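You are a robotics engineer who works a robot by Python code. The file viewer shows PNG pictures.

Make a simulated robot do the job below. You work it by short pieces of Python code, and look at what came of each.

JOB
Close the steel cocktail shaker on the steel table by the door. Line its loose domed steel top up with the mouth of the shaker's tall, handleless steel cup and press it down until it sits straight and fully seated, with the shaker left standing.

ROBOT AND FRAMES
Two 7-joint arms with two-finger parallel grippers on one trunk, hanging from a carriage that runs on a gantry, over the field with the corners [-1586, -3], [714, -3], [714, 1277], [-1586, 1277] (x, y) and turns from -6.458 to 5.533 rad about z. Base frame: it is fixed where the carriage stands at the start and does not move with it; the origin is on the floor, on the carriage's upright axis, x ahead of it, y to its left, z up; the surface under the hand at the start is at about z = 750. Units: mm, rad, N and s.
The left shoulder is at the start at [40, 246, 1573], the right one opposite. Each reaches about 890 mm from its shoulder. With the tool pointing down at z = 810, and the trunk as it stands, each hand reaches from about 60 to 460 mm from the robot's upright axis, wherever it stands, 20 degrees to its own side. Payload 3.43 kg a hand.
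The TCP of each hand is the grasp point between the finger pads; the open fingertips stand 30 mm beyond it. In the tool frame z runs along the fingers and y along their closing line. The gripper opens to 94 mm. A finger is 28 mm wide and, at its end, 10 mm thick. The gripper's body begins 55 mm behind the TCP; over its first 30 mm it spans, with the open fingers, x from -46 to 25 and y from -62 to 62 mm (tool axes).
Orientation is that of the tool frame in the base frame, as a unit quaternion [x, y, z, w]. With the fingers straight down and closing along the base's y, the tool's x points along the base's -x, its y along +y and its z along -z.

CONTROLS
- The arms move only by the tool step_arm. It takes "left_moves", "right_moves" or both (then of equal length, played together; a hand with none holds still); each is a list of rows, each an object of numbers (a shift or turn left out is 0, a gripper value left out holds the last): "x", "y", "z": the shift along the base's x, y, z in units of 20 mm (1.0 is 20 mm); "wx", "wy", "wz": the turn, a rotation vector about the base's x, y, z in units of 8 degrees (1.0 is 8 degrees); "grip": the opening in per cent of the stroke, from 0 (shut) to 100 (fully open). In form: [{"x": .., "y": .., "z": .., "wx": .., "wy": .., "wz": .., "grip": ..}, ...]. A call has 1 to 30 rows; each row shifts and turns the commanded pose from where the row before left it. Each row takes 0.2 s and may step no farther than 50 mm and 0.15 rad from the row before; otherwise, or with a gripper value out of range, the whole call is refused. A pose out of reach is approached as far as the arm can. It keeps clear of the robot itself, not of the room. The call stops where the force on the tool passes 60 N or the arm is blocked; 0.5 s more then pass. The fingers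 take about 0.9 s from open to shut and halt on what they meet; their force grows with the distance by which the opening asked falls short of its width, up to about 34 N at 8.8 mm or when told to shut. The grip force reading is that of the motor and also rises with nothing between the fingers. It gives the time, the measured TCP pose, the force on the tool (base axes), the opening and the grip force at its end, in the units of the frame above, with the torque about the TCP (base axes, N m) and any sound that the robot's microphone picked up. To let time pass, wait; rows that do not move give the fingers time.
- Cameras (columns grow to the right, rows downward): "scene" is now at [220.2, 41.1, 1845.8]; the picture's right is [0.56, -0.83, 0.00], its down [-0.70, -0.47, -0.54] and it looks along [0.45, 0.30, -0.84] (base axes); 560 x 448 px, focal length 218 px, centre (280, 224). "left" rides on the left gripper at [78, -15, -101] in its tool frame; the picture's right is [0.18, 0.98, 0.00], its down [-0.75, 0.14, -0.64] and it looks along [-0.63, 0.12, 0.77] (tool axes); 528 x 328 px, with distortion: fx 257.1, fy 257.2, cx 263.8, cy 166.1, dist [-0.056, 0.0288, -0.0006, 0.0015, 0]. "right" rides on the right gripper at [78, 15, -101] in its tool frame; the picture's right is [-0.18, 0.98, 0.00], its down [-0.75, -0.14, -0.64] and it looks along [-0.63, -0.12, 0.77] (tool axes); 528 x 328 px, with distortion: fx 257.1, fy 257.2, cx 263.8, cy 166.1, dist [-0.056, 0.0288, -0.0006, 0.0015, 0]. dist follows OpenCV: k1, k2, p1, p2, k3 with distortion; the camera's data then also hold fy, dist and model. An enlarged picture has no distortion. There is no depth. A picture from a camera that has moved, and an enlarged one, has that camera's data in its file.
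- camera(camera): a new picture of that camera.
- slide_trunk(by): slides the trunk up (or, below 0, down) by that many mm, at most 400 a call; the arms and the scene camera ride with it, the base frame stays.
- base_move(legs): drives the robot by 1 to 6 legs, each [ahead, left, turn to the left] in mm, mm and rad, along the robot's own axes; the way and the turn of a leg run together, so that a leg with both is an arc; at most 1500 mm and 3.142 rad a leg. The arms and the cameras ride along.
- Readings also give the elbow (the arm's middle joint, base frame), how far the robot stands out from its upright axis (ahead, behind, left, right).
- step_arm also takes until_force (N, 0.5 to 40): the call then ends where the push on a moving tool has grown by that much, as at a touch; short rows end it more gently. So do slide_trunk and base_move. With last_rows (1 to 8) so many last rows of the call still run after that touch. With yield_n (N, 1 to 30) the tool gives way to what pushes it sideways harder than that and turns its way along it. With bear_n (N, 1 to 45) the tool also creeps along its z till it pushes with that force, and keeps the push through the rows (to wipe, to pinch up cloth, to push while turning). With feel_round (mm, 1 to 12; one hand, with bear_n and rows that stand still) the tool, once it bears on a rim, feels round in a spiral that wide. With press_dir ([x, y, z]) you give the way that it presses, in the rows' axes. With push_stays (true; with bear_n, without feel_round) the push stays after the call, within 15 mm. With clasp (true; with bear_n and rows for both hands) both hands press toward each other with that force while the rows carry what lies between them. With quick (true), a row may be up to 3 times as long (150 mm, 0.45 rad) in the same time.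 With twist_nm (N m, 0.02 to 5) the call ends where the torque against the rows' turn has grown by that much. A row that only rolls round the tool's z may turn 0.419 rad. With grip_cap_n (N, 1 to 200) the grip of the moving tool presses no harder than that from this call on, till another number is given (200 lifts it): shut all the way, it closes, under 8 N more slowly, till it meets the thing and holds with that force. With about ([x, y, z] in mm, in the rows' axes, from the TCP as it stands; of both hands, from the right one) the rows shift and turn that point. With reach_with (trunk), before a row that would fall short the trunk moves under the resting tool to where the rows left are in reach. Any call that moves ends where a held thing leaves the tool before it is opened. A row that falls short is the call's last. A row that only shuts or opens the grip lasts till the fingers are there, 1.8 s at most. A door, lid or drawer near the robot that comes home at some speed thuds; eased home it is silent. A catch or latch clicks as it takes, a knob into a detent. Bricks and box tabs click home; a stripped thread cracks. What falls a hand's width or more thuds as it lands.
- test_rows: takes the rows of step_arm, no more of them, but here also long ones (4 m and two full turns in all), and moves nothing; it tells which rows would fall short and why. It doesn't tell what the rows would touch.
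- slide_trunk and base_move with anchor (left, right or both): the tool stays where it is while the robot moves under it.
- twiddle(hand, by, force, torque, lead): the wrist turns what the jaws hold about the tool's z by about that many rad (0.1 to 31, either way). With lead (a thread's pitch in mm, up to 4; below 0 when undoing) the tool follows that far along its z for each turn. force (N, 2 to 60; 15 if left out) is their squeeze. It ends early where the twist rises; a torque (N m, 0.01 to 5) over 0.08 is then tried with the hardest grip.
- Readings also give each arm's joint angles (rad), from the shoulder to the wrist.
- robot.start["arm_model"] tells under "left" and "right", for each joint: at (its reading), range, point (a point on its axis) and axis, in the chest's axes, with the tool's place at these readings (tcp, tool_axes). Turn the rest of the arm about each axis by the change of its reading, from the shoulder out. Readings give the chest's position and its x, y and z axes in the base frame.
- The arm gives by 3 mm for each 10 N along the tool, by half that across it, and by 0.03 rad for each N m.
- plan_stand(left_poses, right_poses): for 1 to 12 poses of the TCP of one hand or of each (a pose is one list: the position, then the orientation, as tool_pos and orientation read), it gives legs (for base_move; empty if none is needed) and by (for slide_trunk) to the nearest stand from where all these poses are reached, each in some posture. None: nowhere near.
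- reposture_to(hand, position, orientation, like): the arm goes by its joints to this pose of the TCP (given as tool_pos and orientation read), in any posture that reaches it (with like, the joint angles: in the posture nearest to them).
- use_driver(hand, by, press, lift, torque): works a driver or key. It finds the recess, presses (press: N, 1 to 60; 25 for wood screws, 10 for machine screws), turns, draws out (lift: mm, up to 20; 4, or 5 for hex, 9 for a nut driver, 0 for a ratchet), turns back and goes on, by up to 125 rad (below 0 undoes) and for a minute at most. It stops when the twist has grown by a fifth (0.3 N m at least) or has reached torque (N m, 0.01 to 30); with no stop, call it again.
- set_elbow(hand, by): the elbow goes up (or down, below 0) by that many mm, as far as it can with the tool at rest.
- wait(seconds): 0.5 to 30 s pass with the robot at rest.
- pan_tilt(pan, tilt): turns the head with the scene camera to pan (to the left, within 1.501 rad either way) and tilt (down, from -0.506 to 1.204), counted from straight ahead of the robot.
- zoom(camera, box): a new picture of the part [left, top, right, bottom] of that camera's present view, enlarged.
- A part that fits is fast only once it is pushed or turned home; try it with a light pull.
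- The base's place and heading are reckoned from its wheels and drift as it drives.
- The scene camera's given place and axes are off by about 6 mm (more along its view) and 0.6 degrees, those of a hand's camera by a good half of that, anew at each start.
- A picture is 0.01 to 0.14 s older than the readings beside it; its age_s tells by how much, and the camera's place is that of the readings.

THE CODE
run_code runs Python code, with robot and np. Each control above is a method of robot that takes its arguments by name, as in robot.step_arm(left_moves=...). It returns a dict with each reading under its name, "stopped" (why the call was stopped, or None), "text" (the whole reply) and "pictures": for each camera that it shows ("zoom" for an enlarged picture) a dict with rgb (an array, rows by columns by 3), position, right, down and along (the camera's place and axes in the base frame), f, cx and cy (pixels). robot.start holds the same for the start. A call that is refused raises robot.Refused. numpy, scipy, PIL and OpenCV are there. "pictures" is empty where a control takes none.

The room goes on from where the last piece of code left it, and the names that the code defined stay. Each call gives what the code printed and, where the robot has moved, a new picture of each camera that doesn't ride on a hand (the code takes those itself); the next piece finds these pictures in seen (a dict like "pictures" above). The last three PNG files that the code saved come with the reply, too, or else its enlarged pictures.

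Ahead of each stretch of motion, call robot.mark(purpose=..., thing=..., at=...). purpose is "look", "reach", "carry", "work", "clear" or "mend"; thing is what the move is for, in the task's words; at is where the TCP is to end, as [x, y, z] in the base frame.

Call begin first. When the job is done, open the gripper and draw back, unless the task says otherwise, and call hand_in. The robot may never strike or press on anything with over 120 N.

Request:
begin()

```text
The code runs in /workdir/runs/start0.
time: 0.0
left_tool_pos: [329.6, 213.0, 1101.1]
left_orientation: [-0.001, 1.0, -0.001, -0.001]
left_force: [-0.1, -0.2, 0.2]
left_wrist_torque: [0.03, -0.02, 0.0]
left_gripper_width: 94.1
left_gripper_force: 0.0
left_joint angles: [-0.29, 0.038, -0.115, 2.096, 0.016, -1.805, 0.106]
left_elbow: [-25.1, 256.6, 1239.6]
right_tool_pos: [600.1, -125.4, 1076.1]
right_orientation: [0.001, 1.0, 0.001, 0.001]
right_force: [-0.4, -0.3, -1.0]
right_wrist_torque: [0.02, 0.02, 0.0]
right_gripper_width: 94.2
right_gripper_force: 0.0
right_joint angles: [0.572, -0.117, -0.18, 0.963, 0.016, -1.546, 0.199]
right_elbow: [248.4, -202.7, 1309.2]
trunk travel left (down, up): [-726.0, 55.0]
robot x, y, heading: [-0.8, -2.0, 0.003]
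stands out: [646.0, 94.0, 309.0, 310.0]
chest position: [-0.9, -1.1, 1573.2]
chest axes: [[1.0, 0.0, 0.0], [0.0, 1.0, 0.0], [0.0, 0.0, 1.0]]
head pan, tilt: [0.599, 1.0]
at 0 s; pictures: scene
```

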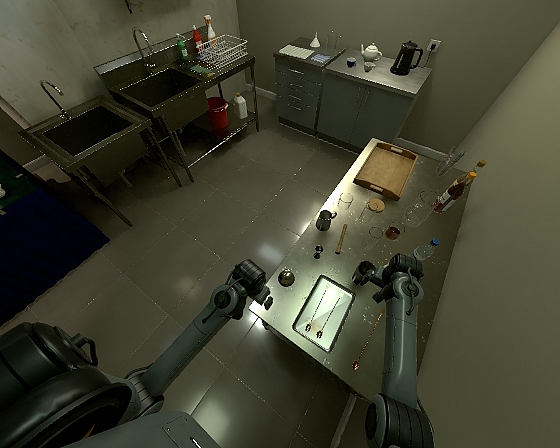

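```python
from PIL import Image
import cv2
print(robot.start.keys())
def save(p,name,scale=1):
    im=Image.fromarray(p['rgb'])
    if scale!=1: im=im.resize((int(im.width*scale),int(im.height*scale)),Image.LANCZOS)
    im.save(name)
z=robot.zoom(camera='scene',box=[250,170,450,330])
print(z['text'])
save(z['pictures']['zoom'],'z.png')
for c in ['left','right']:
    r=robot.camera(camera=c)
    save(r['pictures'][c],c+'.png',2)
    print({k:v for k,v in r['pictures'][c].items() if k!='rgb'})
print(robot.start['arm_model'])
```

```text
dict_keys(['stopped', 'text', 'time', 'left_tool_pos', 'left_orientation', 'left_force', 'left_wrist_torque', 'left_gripper_width', 'left_gripper_force', 'left_joint angles', 'left_elbow', 'right_tool_pos', 'right_orientation', 'right_force', 'right_wrist_torque', 'right_gripper_width', 'right_gripper_force', 'right_joint angles', 'right_elbow', 'trunk travel left (down, up)', 'robot x, y, heading', 'stands out', 'chest position', 'chest axes', 'head pan, tilt', 'pictures', 'arm_model'])
2.80 times; it has an f, cx and cy of its own
{'position': array([ 251. ,  197.2, 1202.7]), 'right': array([-1.832e-01,  9.831e-01,  3.000e-04]), 'down': array([0.7534, 0.1402, 0.6425]), 'along': array([ 0.6315,  0.1179, -0.7663]), 'f': 257.1, 'cx': 263.8, 'cy': 166.1, 'fy': 257.2, 'dist': array([-0.056 ,  0.0288, -0.0006,  0.0015,  0.    ]), 'model': 'radial', 'age_s': 0.048}
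{'position': array([ 523. , -110.4, 1177.3]), 'right': array([ 0.1847,  0.9828, -0.001 ]), 'down': array([ 0.7529, -0.1409,  0.6428]), 'along': array([ 0.6317, -0.1195, -0.766 ]), 'f': 257.1, 'cx': 263.8, 'cy': 166.1, 'fy': 257.2, 'dist': array([-0.056 ,  0.0288, -0.0006,  0.0015,  0.    ]), 'model': 'radial', 'age_s': 0.031}
{'left': {'at': [-0.29025, 0.0384, -0.11502, 2.09684, 0.01571, -1.80415, 0.10594], 'range': [[-1.15192, 2.96706], [-0.40143, 2.56563], [-2.56563, 2.56563], [0.03491, 2.51327], [-1.46608, 1.46608], [-2.00713, 2.00713], [-3.00197, 3.00197]], 'point': [[40.0, 173.2, 0.0], [40.0, 246.2, 0.0], [10.9, 250.1, -97.3], [-27.2, 255.6, -333.4], [253.3, 221.3, -298.4], [328.9, 213.3, -280.3], [328.9, 213.3, -335.3]], 'axis': [[0.0, -1.0, 0.0], [0.9582, 0.0, -0.2863], [0.286, -0.0383, 0.9574], [-0.1209, -0.9927, -0.0036], [-0.23, 0.0244, 0.9729], [-0.1057, -0.9944, 0.0], [-0.0001, 0.0, 1.0]], 'slides': [False, False, False, False, False, False, False], 'tcp': [329.0, 213.3, -470.3], 'tool_axes': [[-1.0, -0.0001, -0.0001], [-0.0001, 1.0, 0.0], [0.0001, 0.0, -1.0]]}, 'right': {'at': [0.57247, -0.11729, -0.17959, 0.9629, 0.01536, -1.54584, 0.19897], 'range': [[-1.15192, 2.96706], [-0.40143, 2.56563], [-2.56563, 2.56563], [0.03491, 2.51327], [-1.46608, 1.46608], [-2.00713, 2.00713], [-3.00197, 3.00197]], 'point': [[40.0, -173.2, 0.0], [40.0, -246.2, 0.0], [94.7, -234.3, -84.8], [247.8, -201.0, -265.6], [523.5, -141.0, -303.9], [600.1, -125.5, -305.8], [600.1, -125.5, -360.8]], 'axis': [[0.0, -1.0, 0.0], [-0.8406, 0.0, -0.5417], [0.538, 0.1171, -0.8348], [0.2126, -0.9771, 0.0], [-0.0243, -0.0053, -0.9997], [0.1976, -0.9803, 0.0004], [0.0001, -0.0003, -1.0]], 'slides': [False, False, False, False, False, False, False], 'tcp': [600.1, -125.6, -495.8], 'tool_axes': [[-1.0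, 0.0, -0.0001], [0.0, 1.0, -0.0003], [0.0001, -0.0003, -1.0]]}}
at 0 s; pictures: z.png, left.png, right.png
```

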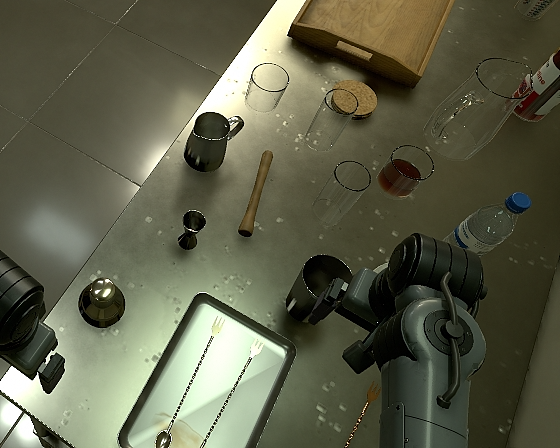

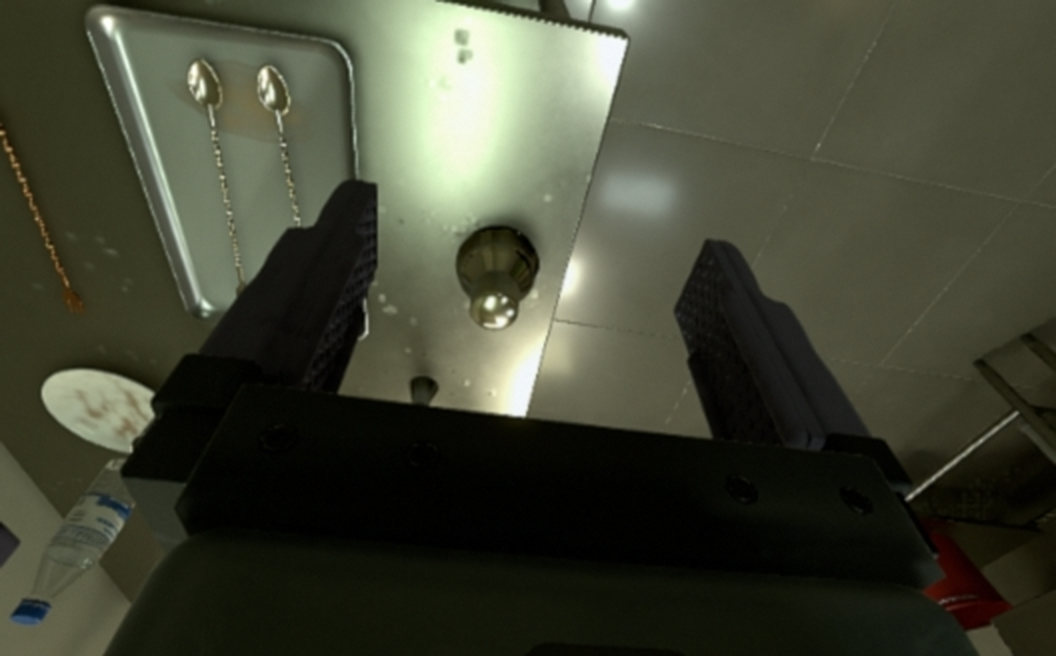

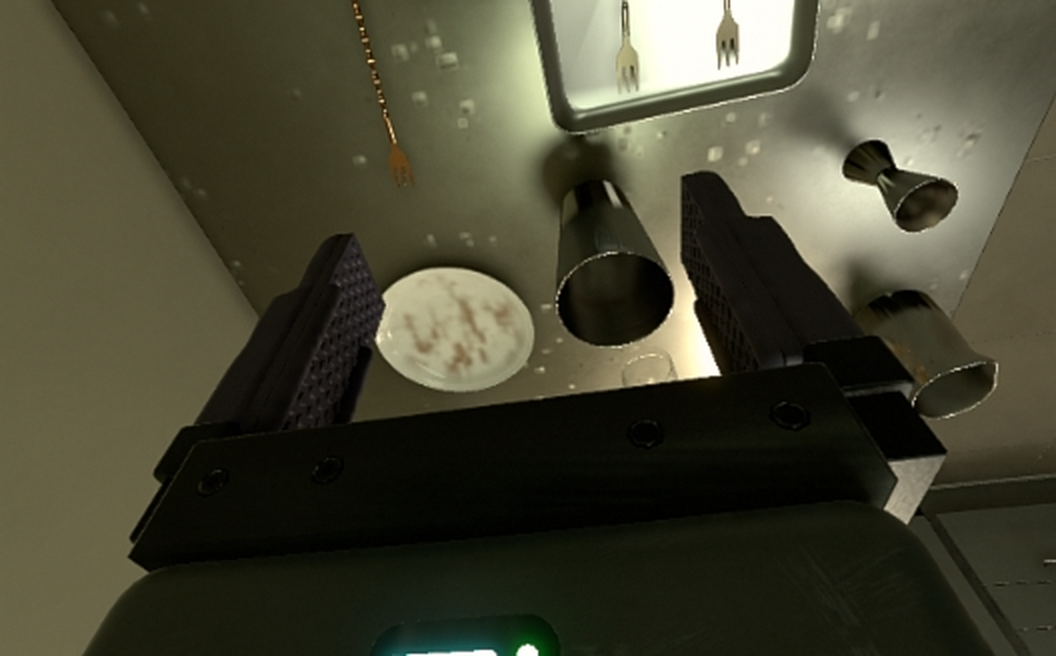

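```python
P={}
def zoom(cam,box,name):
    z=robot.zoom(camera=cam,box=box)
    p=z['pictures']['zoom']; P[name]=p
    save(p,name+'.png',1.8)
    print(name,z['text'],p['rgb'].shape,{k:v for k,v in p.items() if k!='rgb'})
    return p
zoom('scene',[261,257,311,297],'s_top')
zoom('left',[198,105,298,175],'l_top')
zoom('scene',[335,248,395,296],'s_cup')
```

```text
s_top 11.20 times; it has an f, cx and cy of its own (448, 560, 3) {'position': array([ 220.2,   41.1, 1845.8]), 'right': array([ 0.5629, -0.8265,  0.    ]), 'down': array([-0.6957, -0.4738, -0.5399]), 'along': array([ 0.4462,  0.3039, -0.8417]), 'f': 2436.8, 'cx': 212.8, 'cy': -369.6, 'age_s': 0.04}
l_top 4.66 times; it has an f, cx and cy of its own (328, 528, 3) {'position': array([ 251. ,  197.2, 1202.7]), 'right': array([-1.832e-01,  9.831e-01,  3.000e-04]), 'down': array([0.7534, 0.1402, 0.6425]), 'along': array([ 0.6315,  0.1179, -0.7663]), 'f': 1198.3, 'cx': 338.6, 'cy': 286.4, 'age_s': 0.048}
s_cup 9.33 times; it has an f, cx and cy of its own (448, 560, 3) {'position': array([ 220.2,   41.1, 1845.8]), 'right': array([ 0.5629, -0.8265,  0.    ]), 'down': array([-0.6957, -0.4738, -0.5399]), 'along': array([ 0.4462,  0.3039, -0.8417]), 'f': 2030.7, 'cx': -513.3, 'cy': -224.0, 'age_s': 0.04}
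at 0 s; pictures: s_top.png, l_top.png, s_cup.png
```

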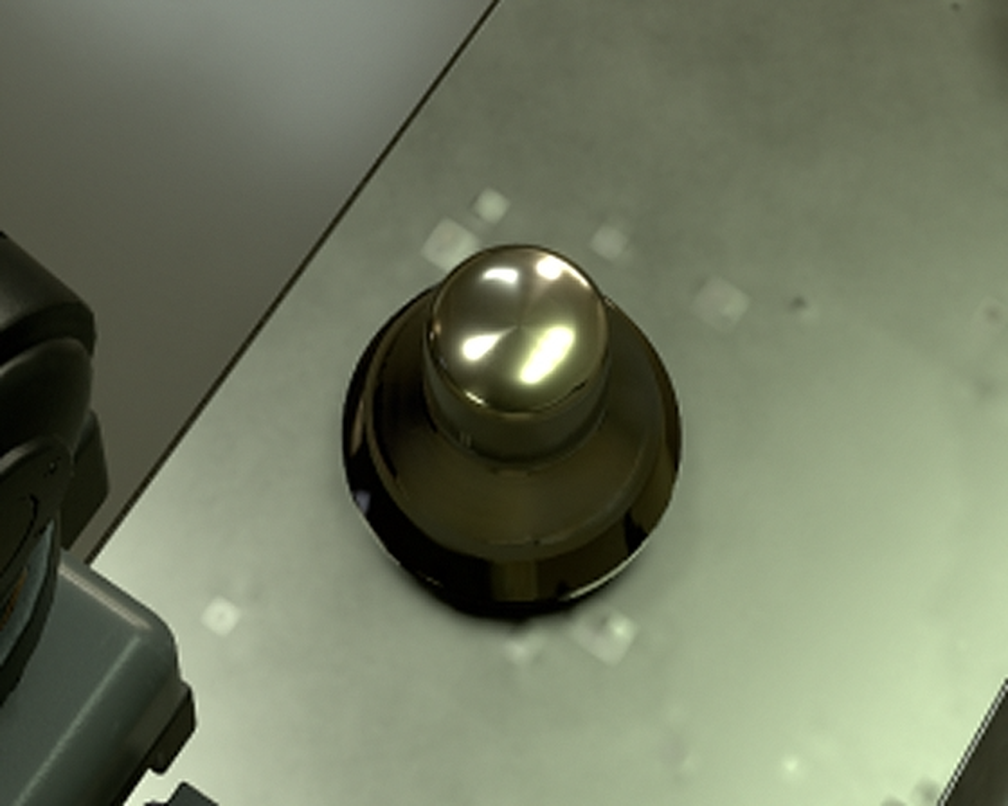

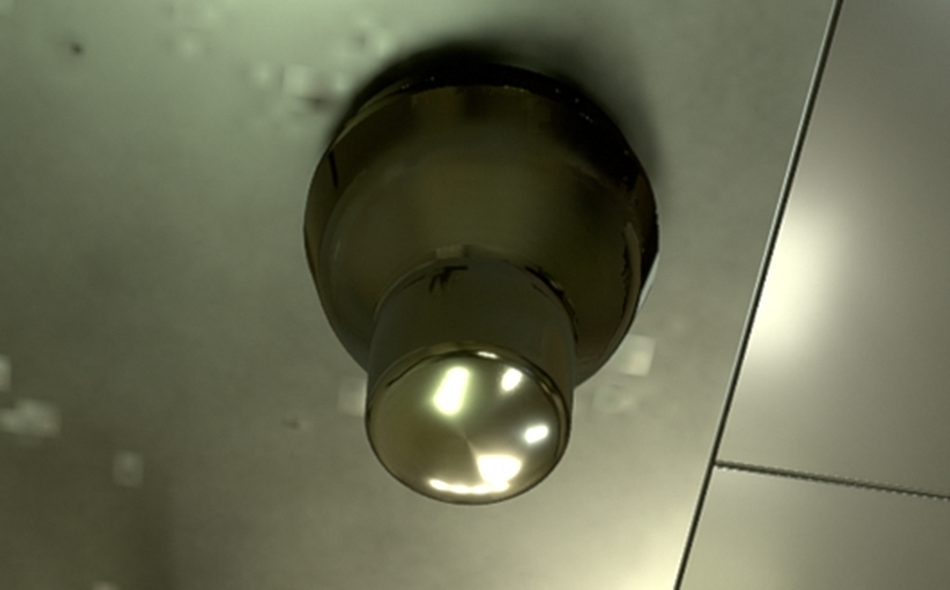

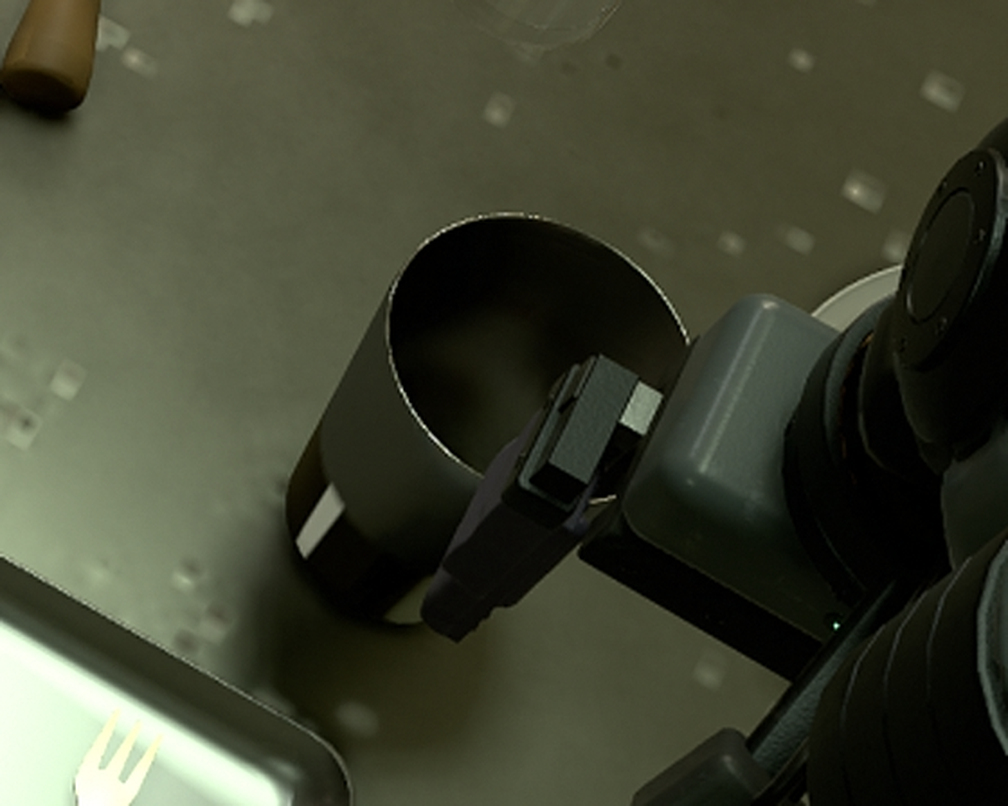

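```python
zoom('right',[248,80,368,185],'r_cup')
def ray(p,u,v):
    d=p['along']+p['right']*(u-p['cx'])/p['f']+p['down']*(v-p['cy'])/p['f']
    return p['position'],d/np.linalg.norm(d)
def tri(rays):
    A=np.zeros((3,3));b=np.zeros(3)
    for o,d in rays:
        M=np.eye(3)-np.outer(d,d);A+=M;b+=M@o
    x=np.linalg.solve(A,b)
    return x,[np.linalg.norm(np.cross(x-o,d)) for o,d in rays]
def onz(p,u,v,z):
    o,d=ray(p,u,v);return o+d*(z-o[2])/d[2]
def proj(p,X):
    X=np.atleast_2d(X)-p['position']
    a=X@p['along']
    return np.c_[p['cx']+p['f']*(X@p['right'])/a,p['cy']+p['f']*(X@p['down'])/a]
print(tri([ray(P['s_top'],518/1.8,326/1.8),ray(P['l_top'],467/1.8,438/1.8)]))
for z in [750,770,830,850]:
    print(z,onz(P['s_top'],518/1.8,326/1.8,z),onz(P['l_top'],467/1.8,438/1.8,z))
```

```text
r_cup 3.09 times; it has an f, cx and cy of its own (328, 528, 3) {'position': array([ 523. , -110.4, 1177.3]), 'right': array([ 0.1847,  0.9828, -0.001 ]), 'down': array([ 0.7529, -0.1409,  0.6428]), 'along': array([ 0.6317, -0.1195, -0.766 ]), 'f': 795.7, 'cx': 125.5, 'cy': 269.4, 'age_s': 0.031}
(array([542.86947686, 220.8294765 , 829.5440532 ]), [np.float64(1.022949550376918), np.float64(1.022949550376836)])
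750 [568.4728444 235.982178  750.       ] [604.55549416 224.68106676 750.        ]
770 [562.11634058 232.42528481 770.        ] [588.93563579 223.46697059 770.        ]
830 [543.04682911 221.75460523 830.        ] [542.07606068 219.82468209 830.        ]
850 [536.69032529 218.19771204 850.        ] [526.45620232 218.61058592 850.        ]
at 0 s; pictures: r_cup.png
```

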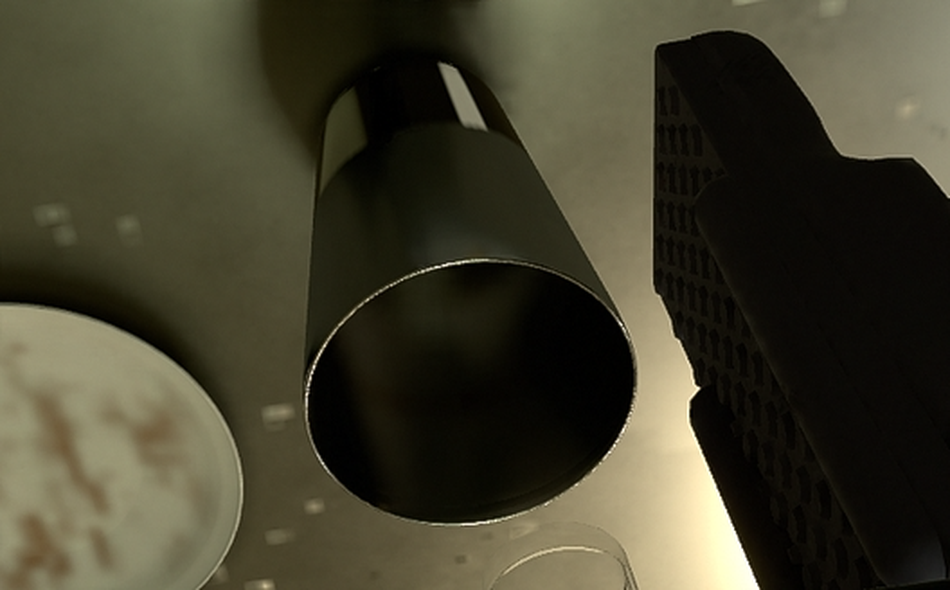

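```python
from scipy.optimize import least_squares
from PIL import ImageDraw
def circfit(obs,x0,zfix=None):
    def res(x):
        r=[]
        z=x[3] if zfix is None else zfix
        for p,pts in obs:
            for u,v in pts:
                X=onz(p,u/1.8,v/1.8,z)
                r.append(np.hypot(X[0]-x[0],X[1]-x[1])-x[2])
        return r
    s=least_squares(res,x0)
    return s.x.round(1),np.round(s.fun,1)
rc=[(305,405),(318,357),(360,305),(420,271),(490,260),(560,273),(610,309),(636,372),(620,435),(570,487),(510,516),(450,525),(390,516),(335,480)]
sc=[(388,320),(397,279),(430,238),(470,218),(510,213),(560,221),(620,253),(665,297),(688,340),(400,385),(430,433),(475,472),(600,501)]
print(circfit([(P['r_cup'],rc),(P['s_cup'],sc)],[700,-80,42,900]))
for z in (880,890,900,910):
    print(z,circfit([(P['r_cup'],rc)],[700,-80,42],z)[0],circfit([(P['s_cup'],sc)],[700,-80,42],z)[0])
# cup base
rb=[(329,108),(345,85),(375,65),(410,55),(445,58),(480,78)]
sb=[(287,505),(297,560),(330,600),(370,620),(410,624)]
print(circfit([(P['r_cup'],rb)],[700,-80,32],750),circfit([(P['s_cup'],sb)],[700,-80,32],750))
# top widest ring
st=[(342,435),(355,370),(390,320),(430,290),(620,305),(660,355),(683,430),(670,495),(630,560),(575,595),(430,582),(380,540),(352,490)]
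lt=[(304,225),(315,170),(345,125),(400,92),(470,84),(540,93),(600,125),(640,170),(659,230),(648,290),(312,275)]
print(circfit([(P['l_top'],lt),(P['s_top'],st)],[543,221,42,770]))
for z in (760,770,780):
    print(z,circfit([(P['l_top'],lt)],[543,221,42],z)[0],circfit([(P['s_top'],st)],[543,221,42],z)[0])
sk=[(430,325),(445,277),(480,251),(520,244),(565,256),(597,288),(608,330),(595,375),(560,404),(520,413),(470,402),(440,368)]
lk=[(366,420),(385,372),(425,347),(470,341),(520,355),(555,385),(571,425),(555,470),(515,497),(470,504),(420,493),(380,462)]
print(circfit([(P['l_top'],lk),(P['s_top'],sk)],[543,221,22,825]))
```

```text
(array([759.7, -88.6,  43.2, 870.3]), array([ 1.1,  0.6,  0.5,  0.6,  0.3,  0.4,  0.1,  0. , -0. , -0.3,  0.2,
        0.8,  1.5,  1.1,  0. ,  0.4,  0.4,  0.4,  0.1, -0.3, -1.3, -1.4,
       -1.7, -0.3, -0.6, -1. , -1.7]))
880 [752.3 -89.9  42.3] [754.5 -86.1  41.9]
890 [744.5 -90.6  40.9] [749.  -84.8  41.5]
900 [736.8 -91.3  39.5] [743.4 -83.5  41. ]
910 [729.1 -91.9  38.1] [737.9 -82.2  40.6]
(array([-273441. ,   -9848.1,  274334.6]), array([ 6.2, -0.3, -4.8, -5.6, -2.3,  6.7])) (array([-228096.1,   66601.3,  238337.5]), array([ 6.4, -4.6, -6.4, -1.9,  6.5]))
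(array([543.1, 220.3,  44. , 750.4]), array([ 0.5,  1.3,  2.1,  1.9,  0.2,  0.3, -0.1, -0.3, -0.7, -1.1,  0.5,
        0.1,  0.6,  0.7,  0.9,  1.1, -0.2, -0.9, -2.1, -1.6, -1.2, -1. ,
       -0.7, -0.3]))
760 [536.1 218.7  43. ] [541.  219.9  43.3]
770 [529.7 218.3  42.1] [538.  218.2  42.9]
780 [523.2 217.8  41.1] [535.1 216.6  42.5]
(array([544.7, 221.4,  22.2, 822.6]), array([ 1.8,  2. ,  1.8,  1.4,  0.4, -0.5, -0.6, -0.7, -0.4, -0. ,  0.7,
        1.5,  0.2,  1. ,  0.7,  0.2, -0.1, -0.7, -1.4, -1.8, -2.3, -2.1,
       -0.6, -0.3]))
at 0 s; pictures: none, as the robot has not moved
```

```python
from scipy.spatial.transform import Rotation as R
def qyaw(a): return (R.from_euler('z',a)*R.from_quat([0,1,0,0])).as_quat().tolist()
for a in (0,0.59):
    print(robot.plan_stand(right_poses=[[543,221,828]+qyaw(a),[543,221,990]+qyaw(a),[760,-88,1000]+qyaw(a),[760,-88,930]+qyaw(a)])['text'])
print(robot.plan_stand(left_poses=[[543,221,828]+qyaw(0),[760,-88,1000]+qyaw(0),[760,-88,930]+qyaw(0)])['text'])
print(tri([ray(P['s_top'],799/1.8,302/1.8),ray(P['l_top'],293/1.8,423/1.8)]))
zoom('scene',[290,235,390,315],'s_mid')
zoom('right',[170,0,490,200],'r_mid')
zoom('left',[10,80,250,230],'l_mid')
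```

```text
legs: [[225.0, 150.0, 0.0]]
by: -200.0
legs: [[225.0, 150.0, 0.0]]
by: -200.0
legs: [[225.0, 0.0, 0.0], [0.0, 0.0, -0.262]]
by: -300.0
(array([619.13100703, 179.4791086 , 736.85172634]), [np.float64(1.4169422855863882), np.float64(1.4169422855864462)])
s_mid 5.60 times; it has an f, cx and cy of its own (448, 560, 3) {'position': array([ 220.2,   41.1, 1845.8]), 'right': array([ 0.5629, -0.8265,  0.    ]), 'down': array([-0.6957, -0.4738, -0.5399]), 'along': array([ 0.4462,  0.3039, -0.8417]), 'f': 1218.4, 'cx': -56.0, 'cy': -61.6, 'age_s': 0.04}
r_mid 1.60 times; it has an f, cx and cy of its own (328, 528, 3) {'position': array([ 523. , -110.4, 1177.3]), 'right': array([ 0.1847,  0.9828, -0.001 ]), 'down': array([ 0.7529, -0.1409,  0.6428]), 'along': array([ 0.6317, -0.1195, -0.766 ]), 'f': 412.3, 'cx': 155.5, 'cy': 272.4, 'age_s': 0.031}
l_mid 2.13 times; it has an f, cx and cy of its own (328, 528, 3) {'position': array([ 251. ,  197.2, 1202.7]), 'right': array([-1.832e-01,  9.831e-01,  3.000e-04]), 'down': array([0.7534, 0.1402, 0.6425]), 'along': array([ 0.6315,  0.1179, -0.7663]), 'f': 546.8, 'cx': 557.4, 'cy': 187.9, 'age_s': 0.048}
at 0 s; pictures: scene, s_mid.png, r_mid.png, l_mid.png
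```

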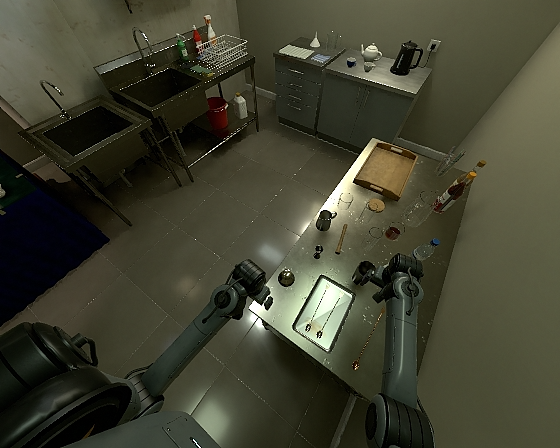

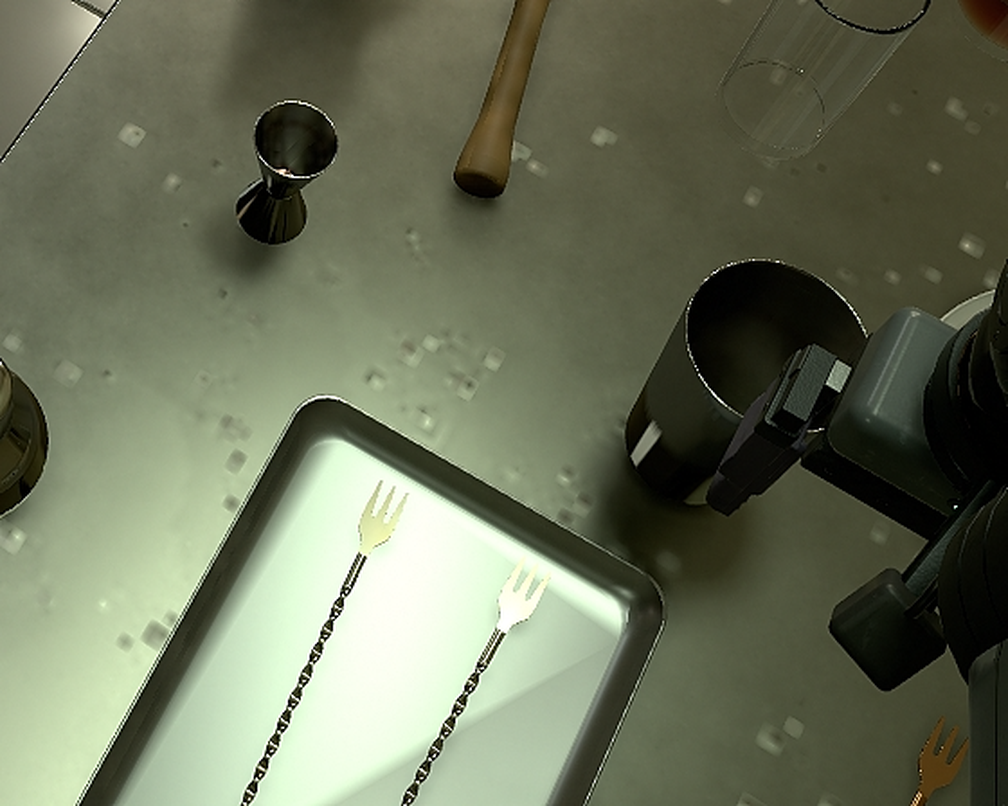

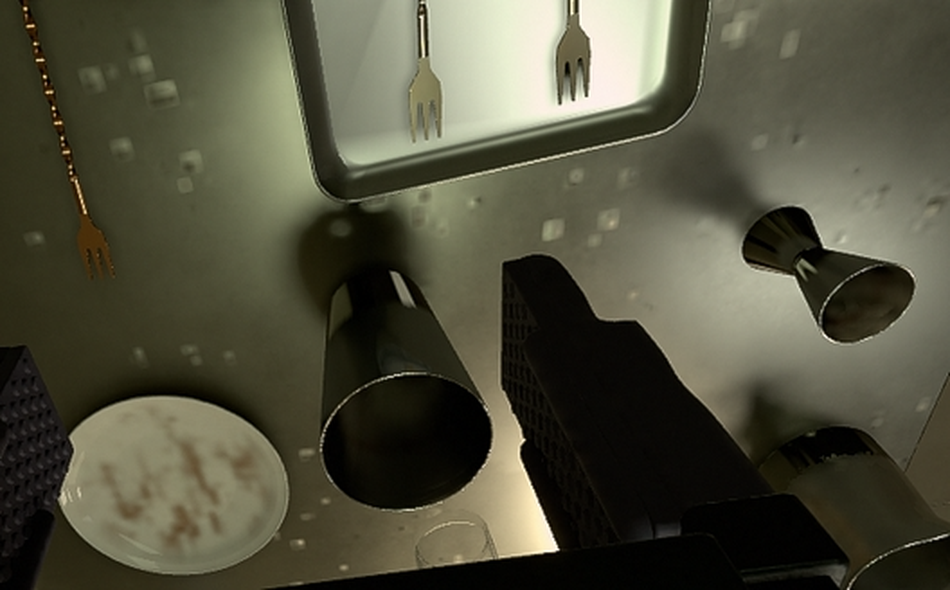

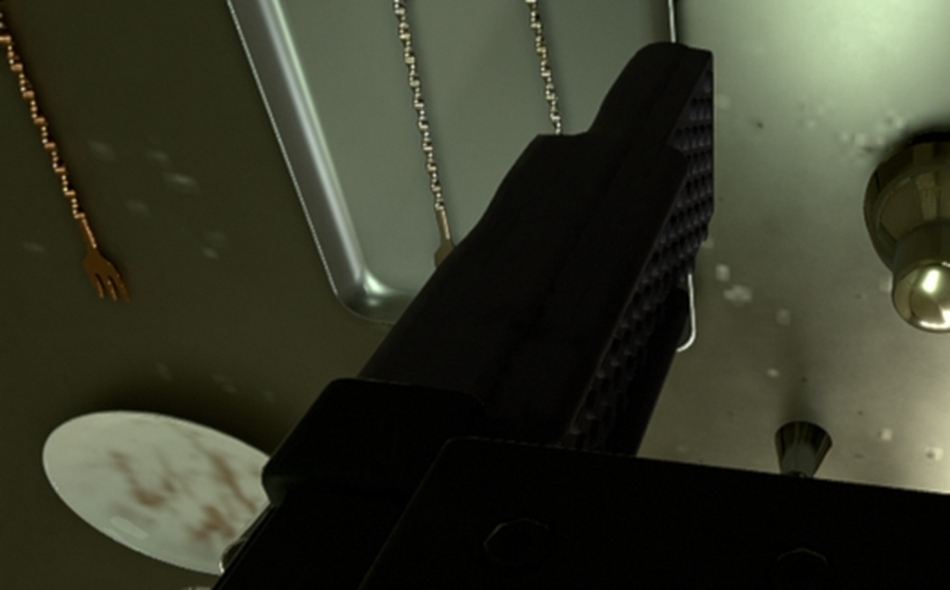

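```python
def T(*a):
    x,e=tri([ray(P[n],u/1.8,v/1.8) for n,u,v in a]);print([n for n,_,_ in a],x.round(1),np.round(e,1));return x
T(('r_mid',103,278),('l_mid',115,300))
T(('r_mid',103,278),('s_mid',957,725))
T(('l_mid',115,300),('s_mid',957,725))
T(('r_mid',185,185),('l_mid',210,253))
T(('r_mid',185,185),('s_mid',794,727))
T(('r_mid',161,94),('l_mid',181,181))
T(('r_mid',573,101),('s_mid',394,487))
T(('r_mid',553,229),('s_mid',494,358))
T(('r_mid',797,139),('s_mid',222,293))
T(('r_mid',797,139),('l_mid',804,380))
T(('r_mid',866,300),('s_mid',296,139))
```

```text
['r_mid', 'l_mid'] [ 693.9 -252.2  744.7] [1.6 1.6]
['r_mid', 's_mid'] [ 663.2 -228.4  820. ] [0.2 0.2]
['l_mid', 's_mid'] [ 693.9 -248.3  747.1] [1.1 1.1]
['r_mid', 'l_mid'] [ 650.2 -188.7  741.6] [1.4 1.4]
['r_mid', 's_mid'] [ 643.5 -183.1  762.8] [2.7 2.7]
['r_mid', 'l_mid'] [ 602.6 -188.8  741.4] [1.3 1.3]
['r_mid', 's_mid'] [648.7  27.4 735.9] [1.9 1.9]
['r_mid', 's_mid'] [719.5  15.6 757.1] [11.6 11.6]
['r_mid', 's_mid'] [693.1 153.4 731.3] [1.8 1.8]
['r_mid', 'l_mid'] [689.4 149.4 738.7] [1.2 1.2]
['r_mid', 's_mid'] [749.6 155.3 820.6] [2.4 2.4]
at 0 s; pictures: none, as the robot has not moved
```

```python
robot.mark(purpose='reach',thing="shaker's domed steel top",at=[543,221,830])
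r=robot.base_move(legs=[[0,0,0.59]])
print(r['text'])
p=robot.camera(camera='right')['pictures']['right'];P['r1']=p;save(p,'r1.png',2)
def zoomat(cam,X,half,name):
    p=robot.camera(camera=cam)['pictures'][cam]
    u,v=proj(p,X)[0];h,w=p['rgb'].shape[:2]
    hw=half*w/h
    u=np.clip(u,hw,w-hw);v=np.clip(v,half,h-half)
    z=robot.zoom(camera=cam,box=[float(u-hw),float(v-half),float(u+hw),float(v+half)])['pictures']['zoom']
    P[name]=z;save(z,name+'.png',1.8);return z
zoomat('right',[543,221,785],38,'r_top1');
```

```text
time: 2.1
left_tool_pos: [157.9, 358.8, 1102.0]
left_orientation: [-0.286, 0.958, 0.001, 0.0]
left_force: [0.1, -0.1, 0.4]
left_wrist_torque: [0.0, 0.0, 0.02]
left_gripper_width: 94.1
left_gripper_force: 0.0
left_joint angles: [-0.29, 0.038, -0.115, 2.098, 0.016, -1.805, 0.106]
left_elbow: [-165.3, 199.1, 1238.9]
right_tool_pos: [570.4, 223.8, 1078.0]
right_orientation: [-0.287, 0.958, -0.001, 0.0]
right_force: [-0.4, -0.3, 0.3]
right_wrist_torque: [-0.01, 0.02, -0.02]
right_gripper_width: 94.2
right_gripper_force: 0.0
right_joint angles: [0.572, -0.117, -0.18, 0.963, 0.016, -1.546, 0.199]
right_elbow: [318.2, -34.2, 1308.3]
trunk travel left (down, up): [-726.0, 55.0]
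robot x, y, heading: [1.3, 2.4, 0.585]
stands out: [646.0, 94.0, 309.0, 310.0]
chest position: [-0.8, -1.1, 1573.2]
chest axes: [[0.8359, 0.5489, 0.0], [-0.5489, 0.8359, -0.0001], [0.0, 0.0, 1.0]]
head pan, tilt: [0.599, 1.0]
at 2 s; pictures: scene, r1.png, r_top1.png
```

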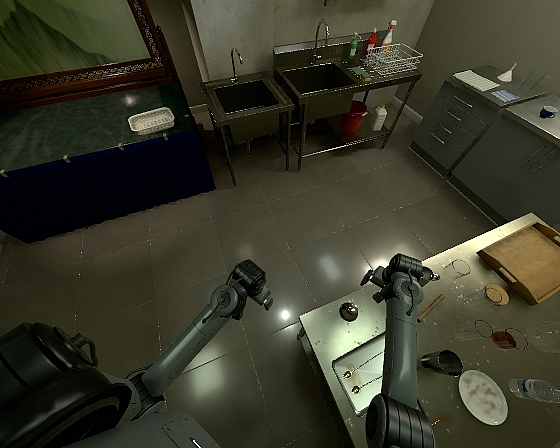

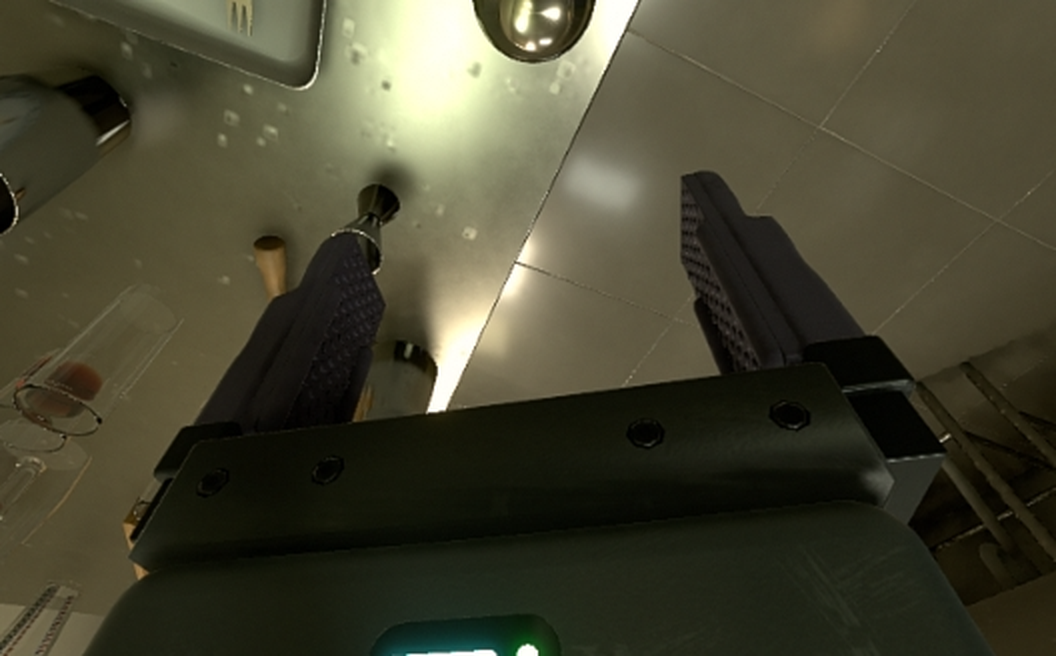

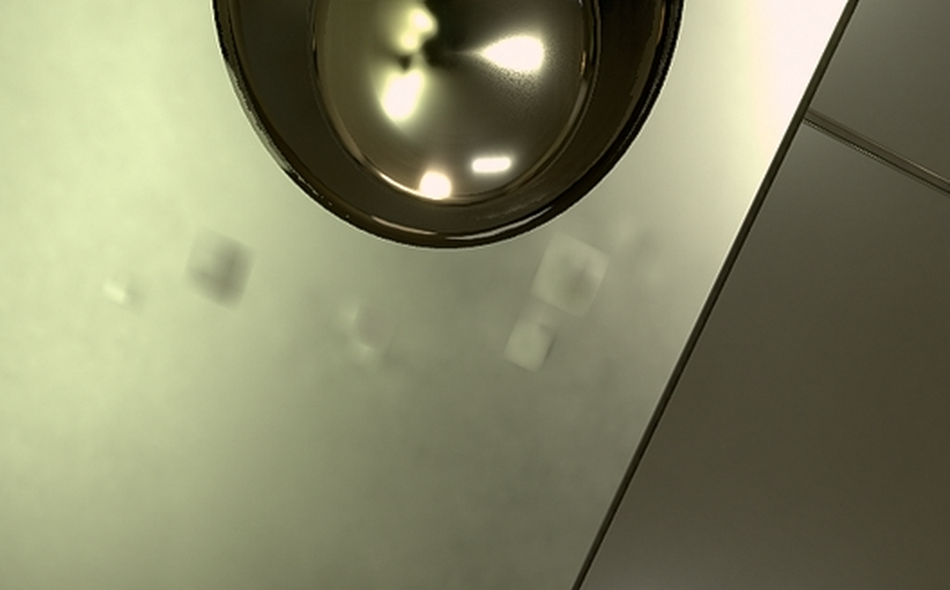

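```python
zoomat('scene',[543,221,785],20,'s_top1');zoomat('scene',[760,-88,820],26,'s_cup1')
P['r_wide1']=robot.zoom(camera='right',box=[100,0,340,149])['pictures']['zoom']
print(onz(P['r_top1'],450/1.8,55/1.8,830))
r=robot.slide_trunk(by=-170)
print(r['text'])
p=robot.camera(camera='right')['pictures']['right'];P['r2']=p
zoomat('right',[543,221,785],65,'r_top2');
```

```text
[541.37937903 215.01731944 830.        ]
time: 4.8
left_tool_pos: [158.1, 359.2, 934.0]
left_orientation: [-0.286, 0.958, 0.001, 0.0]
left_force: [0.4, 0.2, -0.1]
left_wrist_torque: [0.01, 0.0, 0.0]
left_gripper_width: 94.1
left_gripper_force: 0.1
left_joint angles: [-0.29, 0.037, -0.113, 2.098, 0.012, -1.805, 0.106]
left_elbow: [-164.9, 198.4, 1070.5]
right_tool_pos: [569.6, 225.2, 908.7]
right_orientation: [-0.287, 0.958, 0.0, 0.0]
right_force: [-0.5, -0.2, -0.5]
right_wrist_torque: [0.01, -0.02, -0.02]
right_gripper_width: 94.2
right_gripper_force: 0.0
right_joint angles: [0.572, -0.117, -0.178, 0.963, 0.005, -1.546, 0.208]
right_elbow: [319.5, -30.8, 1138.0]
trunk travel left (down, up): [-556.0, 225.0]
robot x, y, heading: [1.3, 2.4, 0.585]
stands out: [646.0, 94.0, 309.0, 310.0]
chest position: [0.1, 0.3, 1402.9]
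chest axes: [[0.8356, 0.5493, 0.0], [-0.5493, 0.8356, 0.0], [0.0, 0.0, 1.0]]
head pan, tilt: [0.599, 1.0]
at 5 s; pictures: scene, s_top1.png, s_cup1.png, r_top2.png
```

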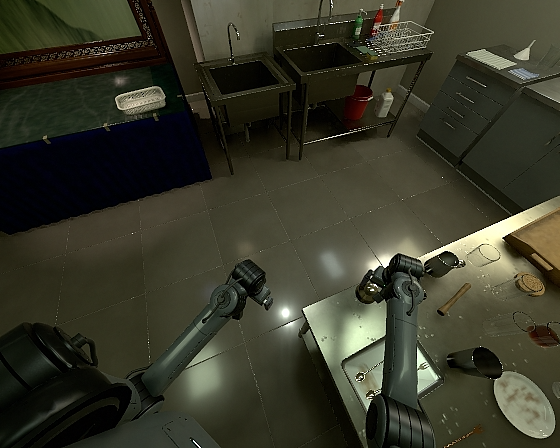

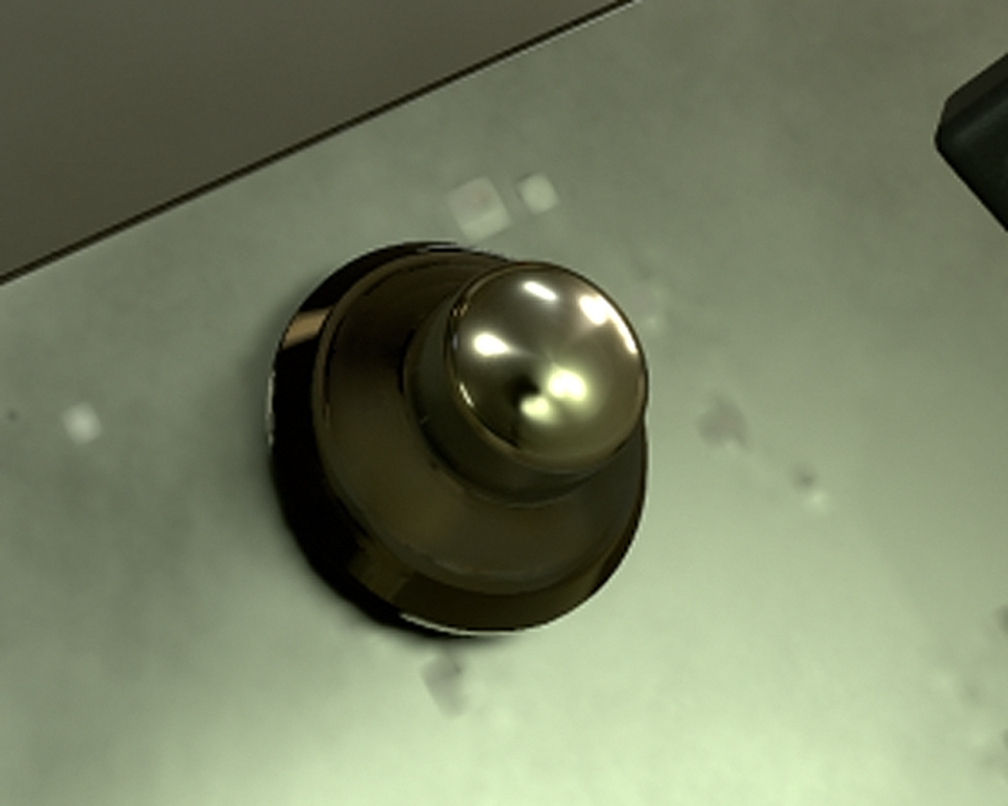

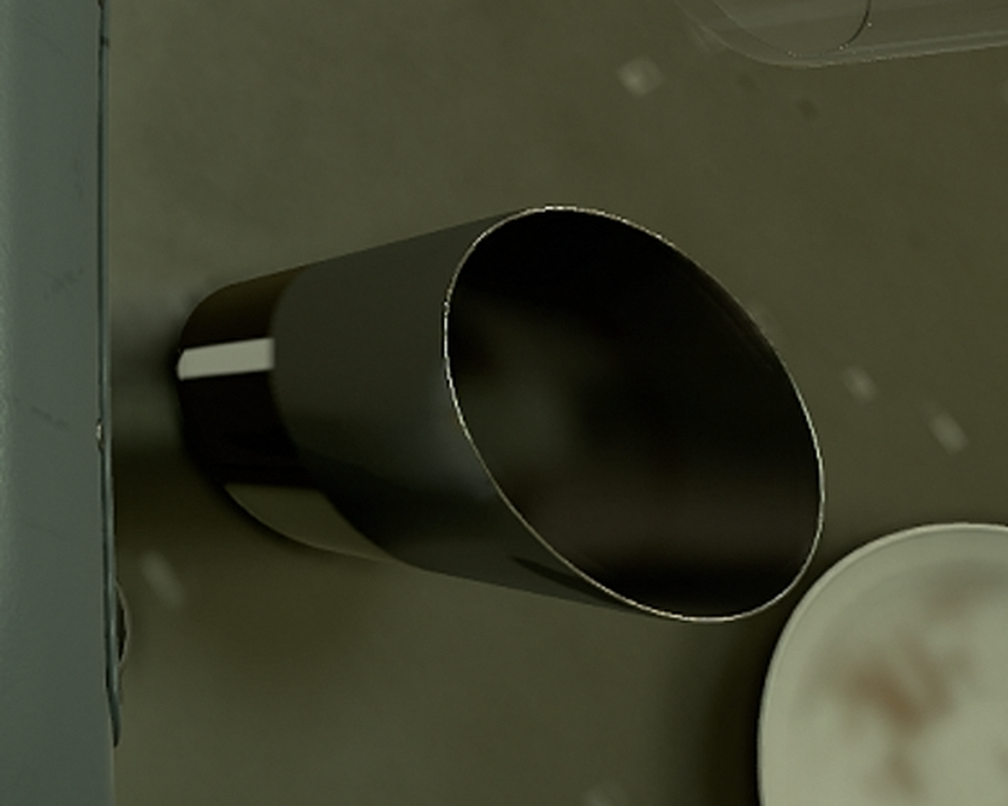

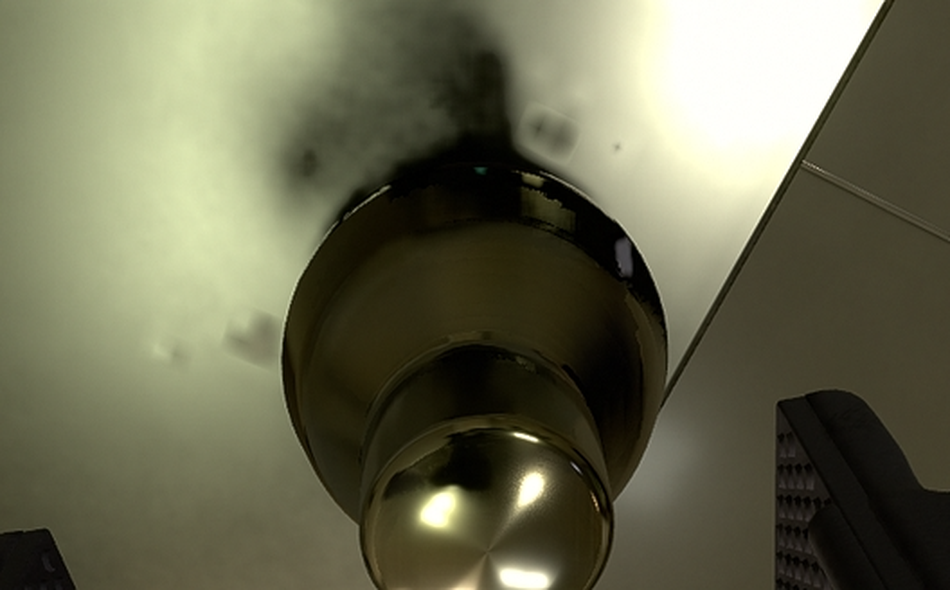

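```python
T(('r_top2',487,555),('r_top1',450,55))
T(('r_top2',487,555),('s_top1',550,362))
T(('r_top2',487,555),('l_top',467,438))
for z in (825,830,835): print(onz(P['r_top2'],487/1.8,555/1.8,z),onz(P['r_top1'],450/1.8,55/1.8,z),onz(P['s_top1'],550/1.8,362/1.8,z))
zoomat('right',[543,218,805],62,'r_top3')
zoomat('scene',[760,-88,820],30,'s_cup2')
z=robot.zoom(camera='right',box=[110,40,420,232])['pictures']['zoom'];P['r_fing']=z;save(z,'r_fing.png',1.8)
sc1=[(446,320),(460,262),(500,221),(555,208),(620,220),(690,260),(760,332),(805,412),(823,495),(808,565),(765,606),(705,621),(630,604),(560,558),(500,492),(460,410)]
print(circfit([(P['r_cup'],rc),(P['s_cup1'],sc1)],[700,-80,42,900]))
print(circfit([(P['s_cup'],sc),(P['s_cup1'],sc1)],[700,-80,42,900]))
```

```text
['r_top2', 'r_top1'] [525.5 207.7 958.2] [0.9 0.9]
['r_top2', 's_top1'] [ 488.6  202.8 1003.7] [14.1 14.1]
['r_top2', 'l_top'] [597.6 238.1 784.3] [21.7 21.7]
[593.85604652 244.77905623 825.        ] [541.98235776 215.33069662 825.        ] [542.7049113  222.00835399 825.        ]
[591.27598026 243.4172183  830.        ] [541.37937903 215.01731944 830.        ] [540.83821405 221.68111871 830.        ]
[588.69591399 242.05538038 835.        ] [540.7764003  214.70394225 835.        ] [538.97151679 221.35388343 835.        ]
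(array([757.2, -88.8,  42.7, 873. ]), array([ 1.2,  0.6,  0.4,  0.4,  0.1,  0.1, -0. ,  0.1,  0.2,  0.1,  0.7,
        1.3,  1.9,  1.5, -0.1,  0.5,  0.5,  0. , -0.4, -1. , -1.5, -1.3,
       -0.9, -0.8, -1.2, -0.8, -0.5, -0.5, -0.2, -0.5]))
(array([756.6, -87.5,  42.3, 874.6]), array([ 0. ,  0.6,  0.9,  1.2,  1.2,  1. ,  0.3,  0.3, -0. , -0.5, -0.7,
       -0.9, -1. , -0.1,  0.2, -0. , -0.5, -0.9, -1.4, -1.5, -0.9, -0.1,
        0.3,  0.1,  0.5,  0.8,  0.6,  0.6, -0.1]))
at 5 s; pictures: r_top3.png, s_cup2.png, r_fing.png
```

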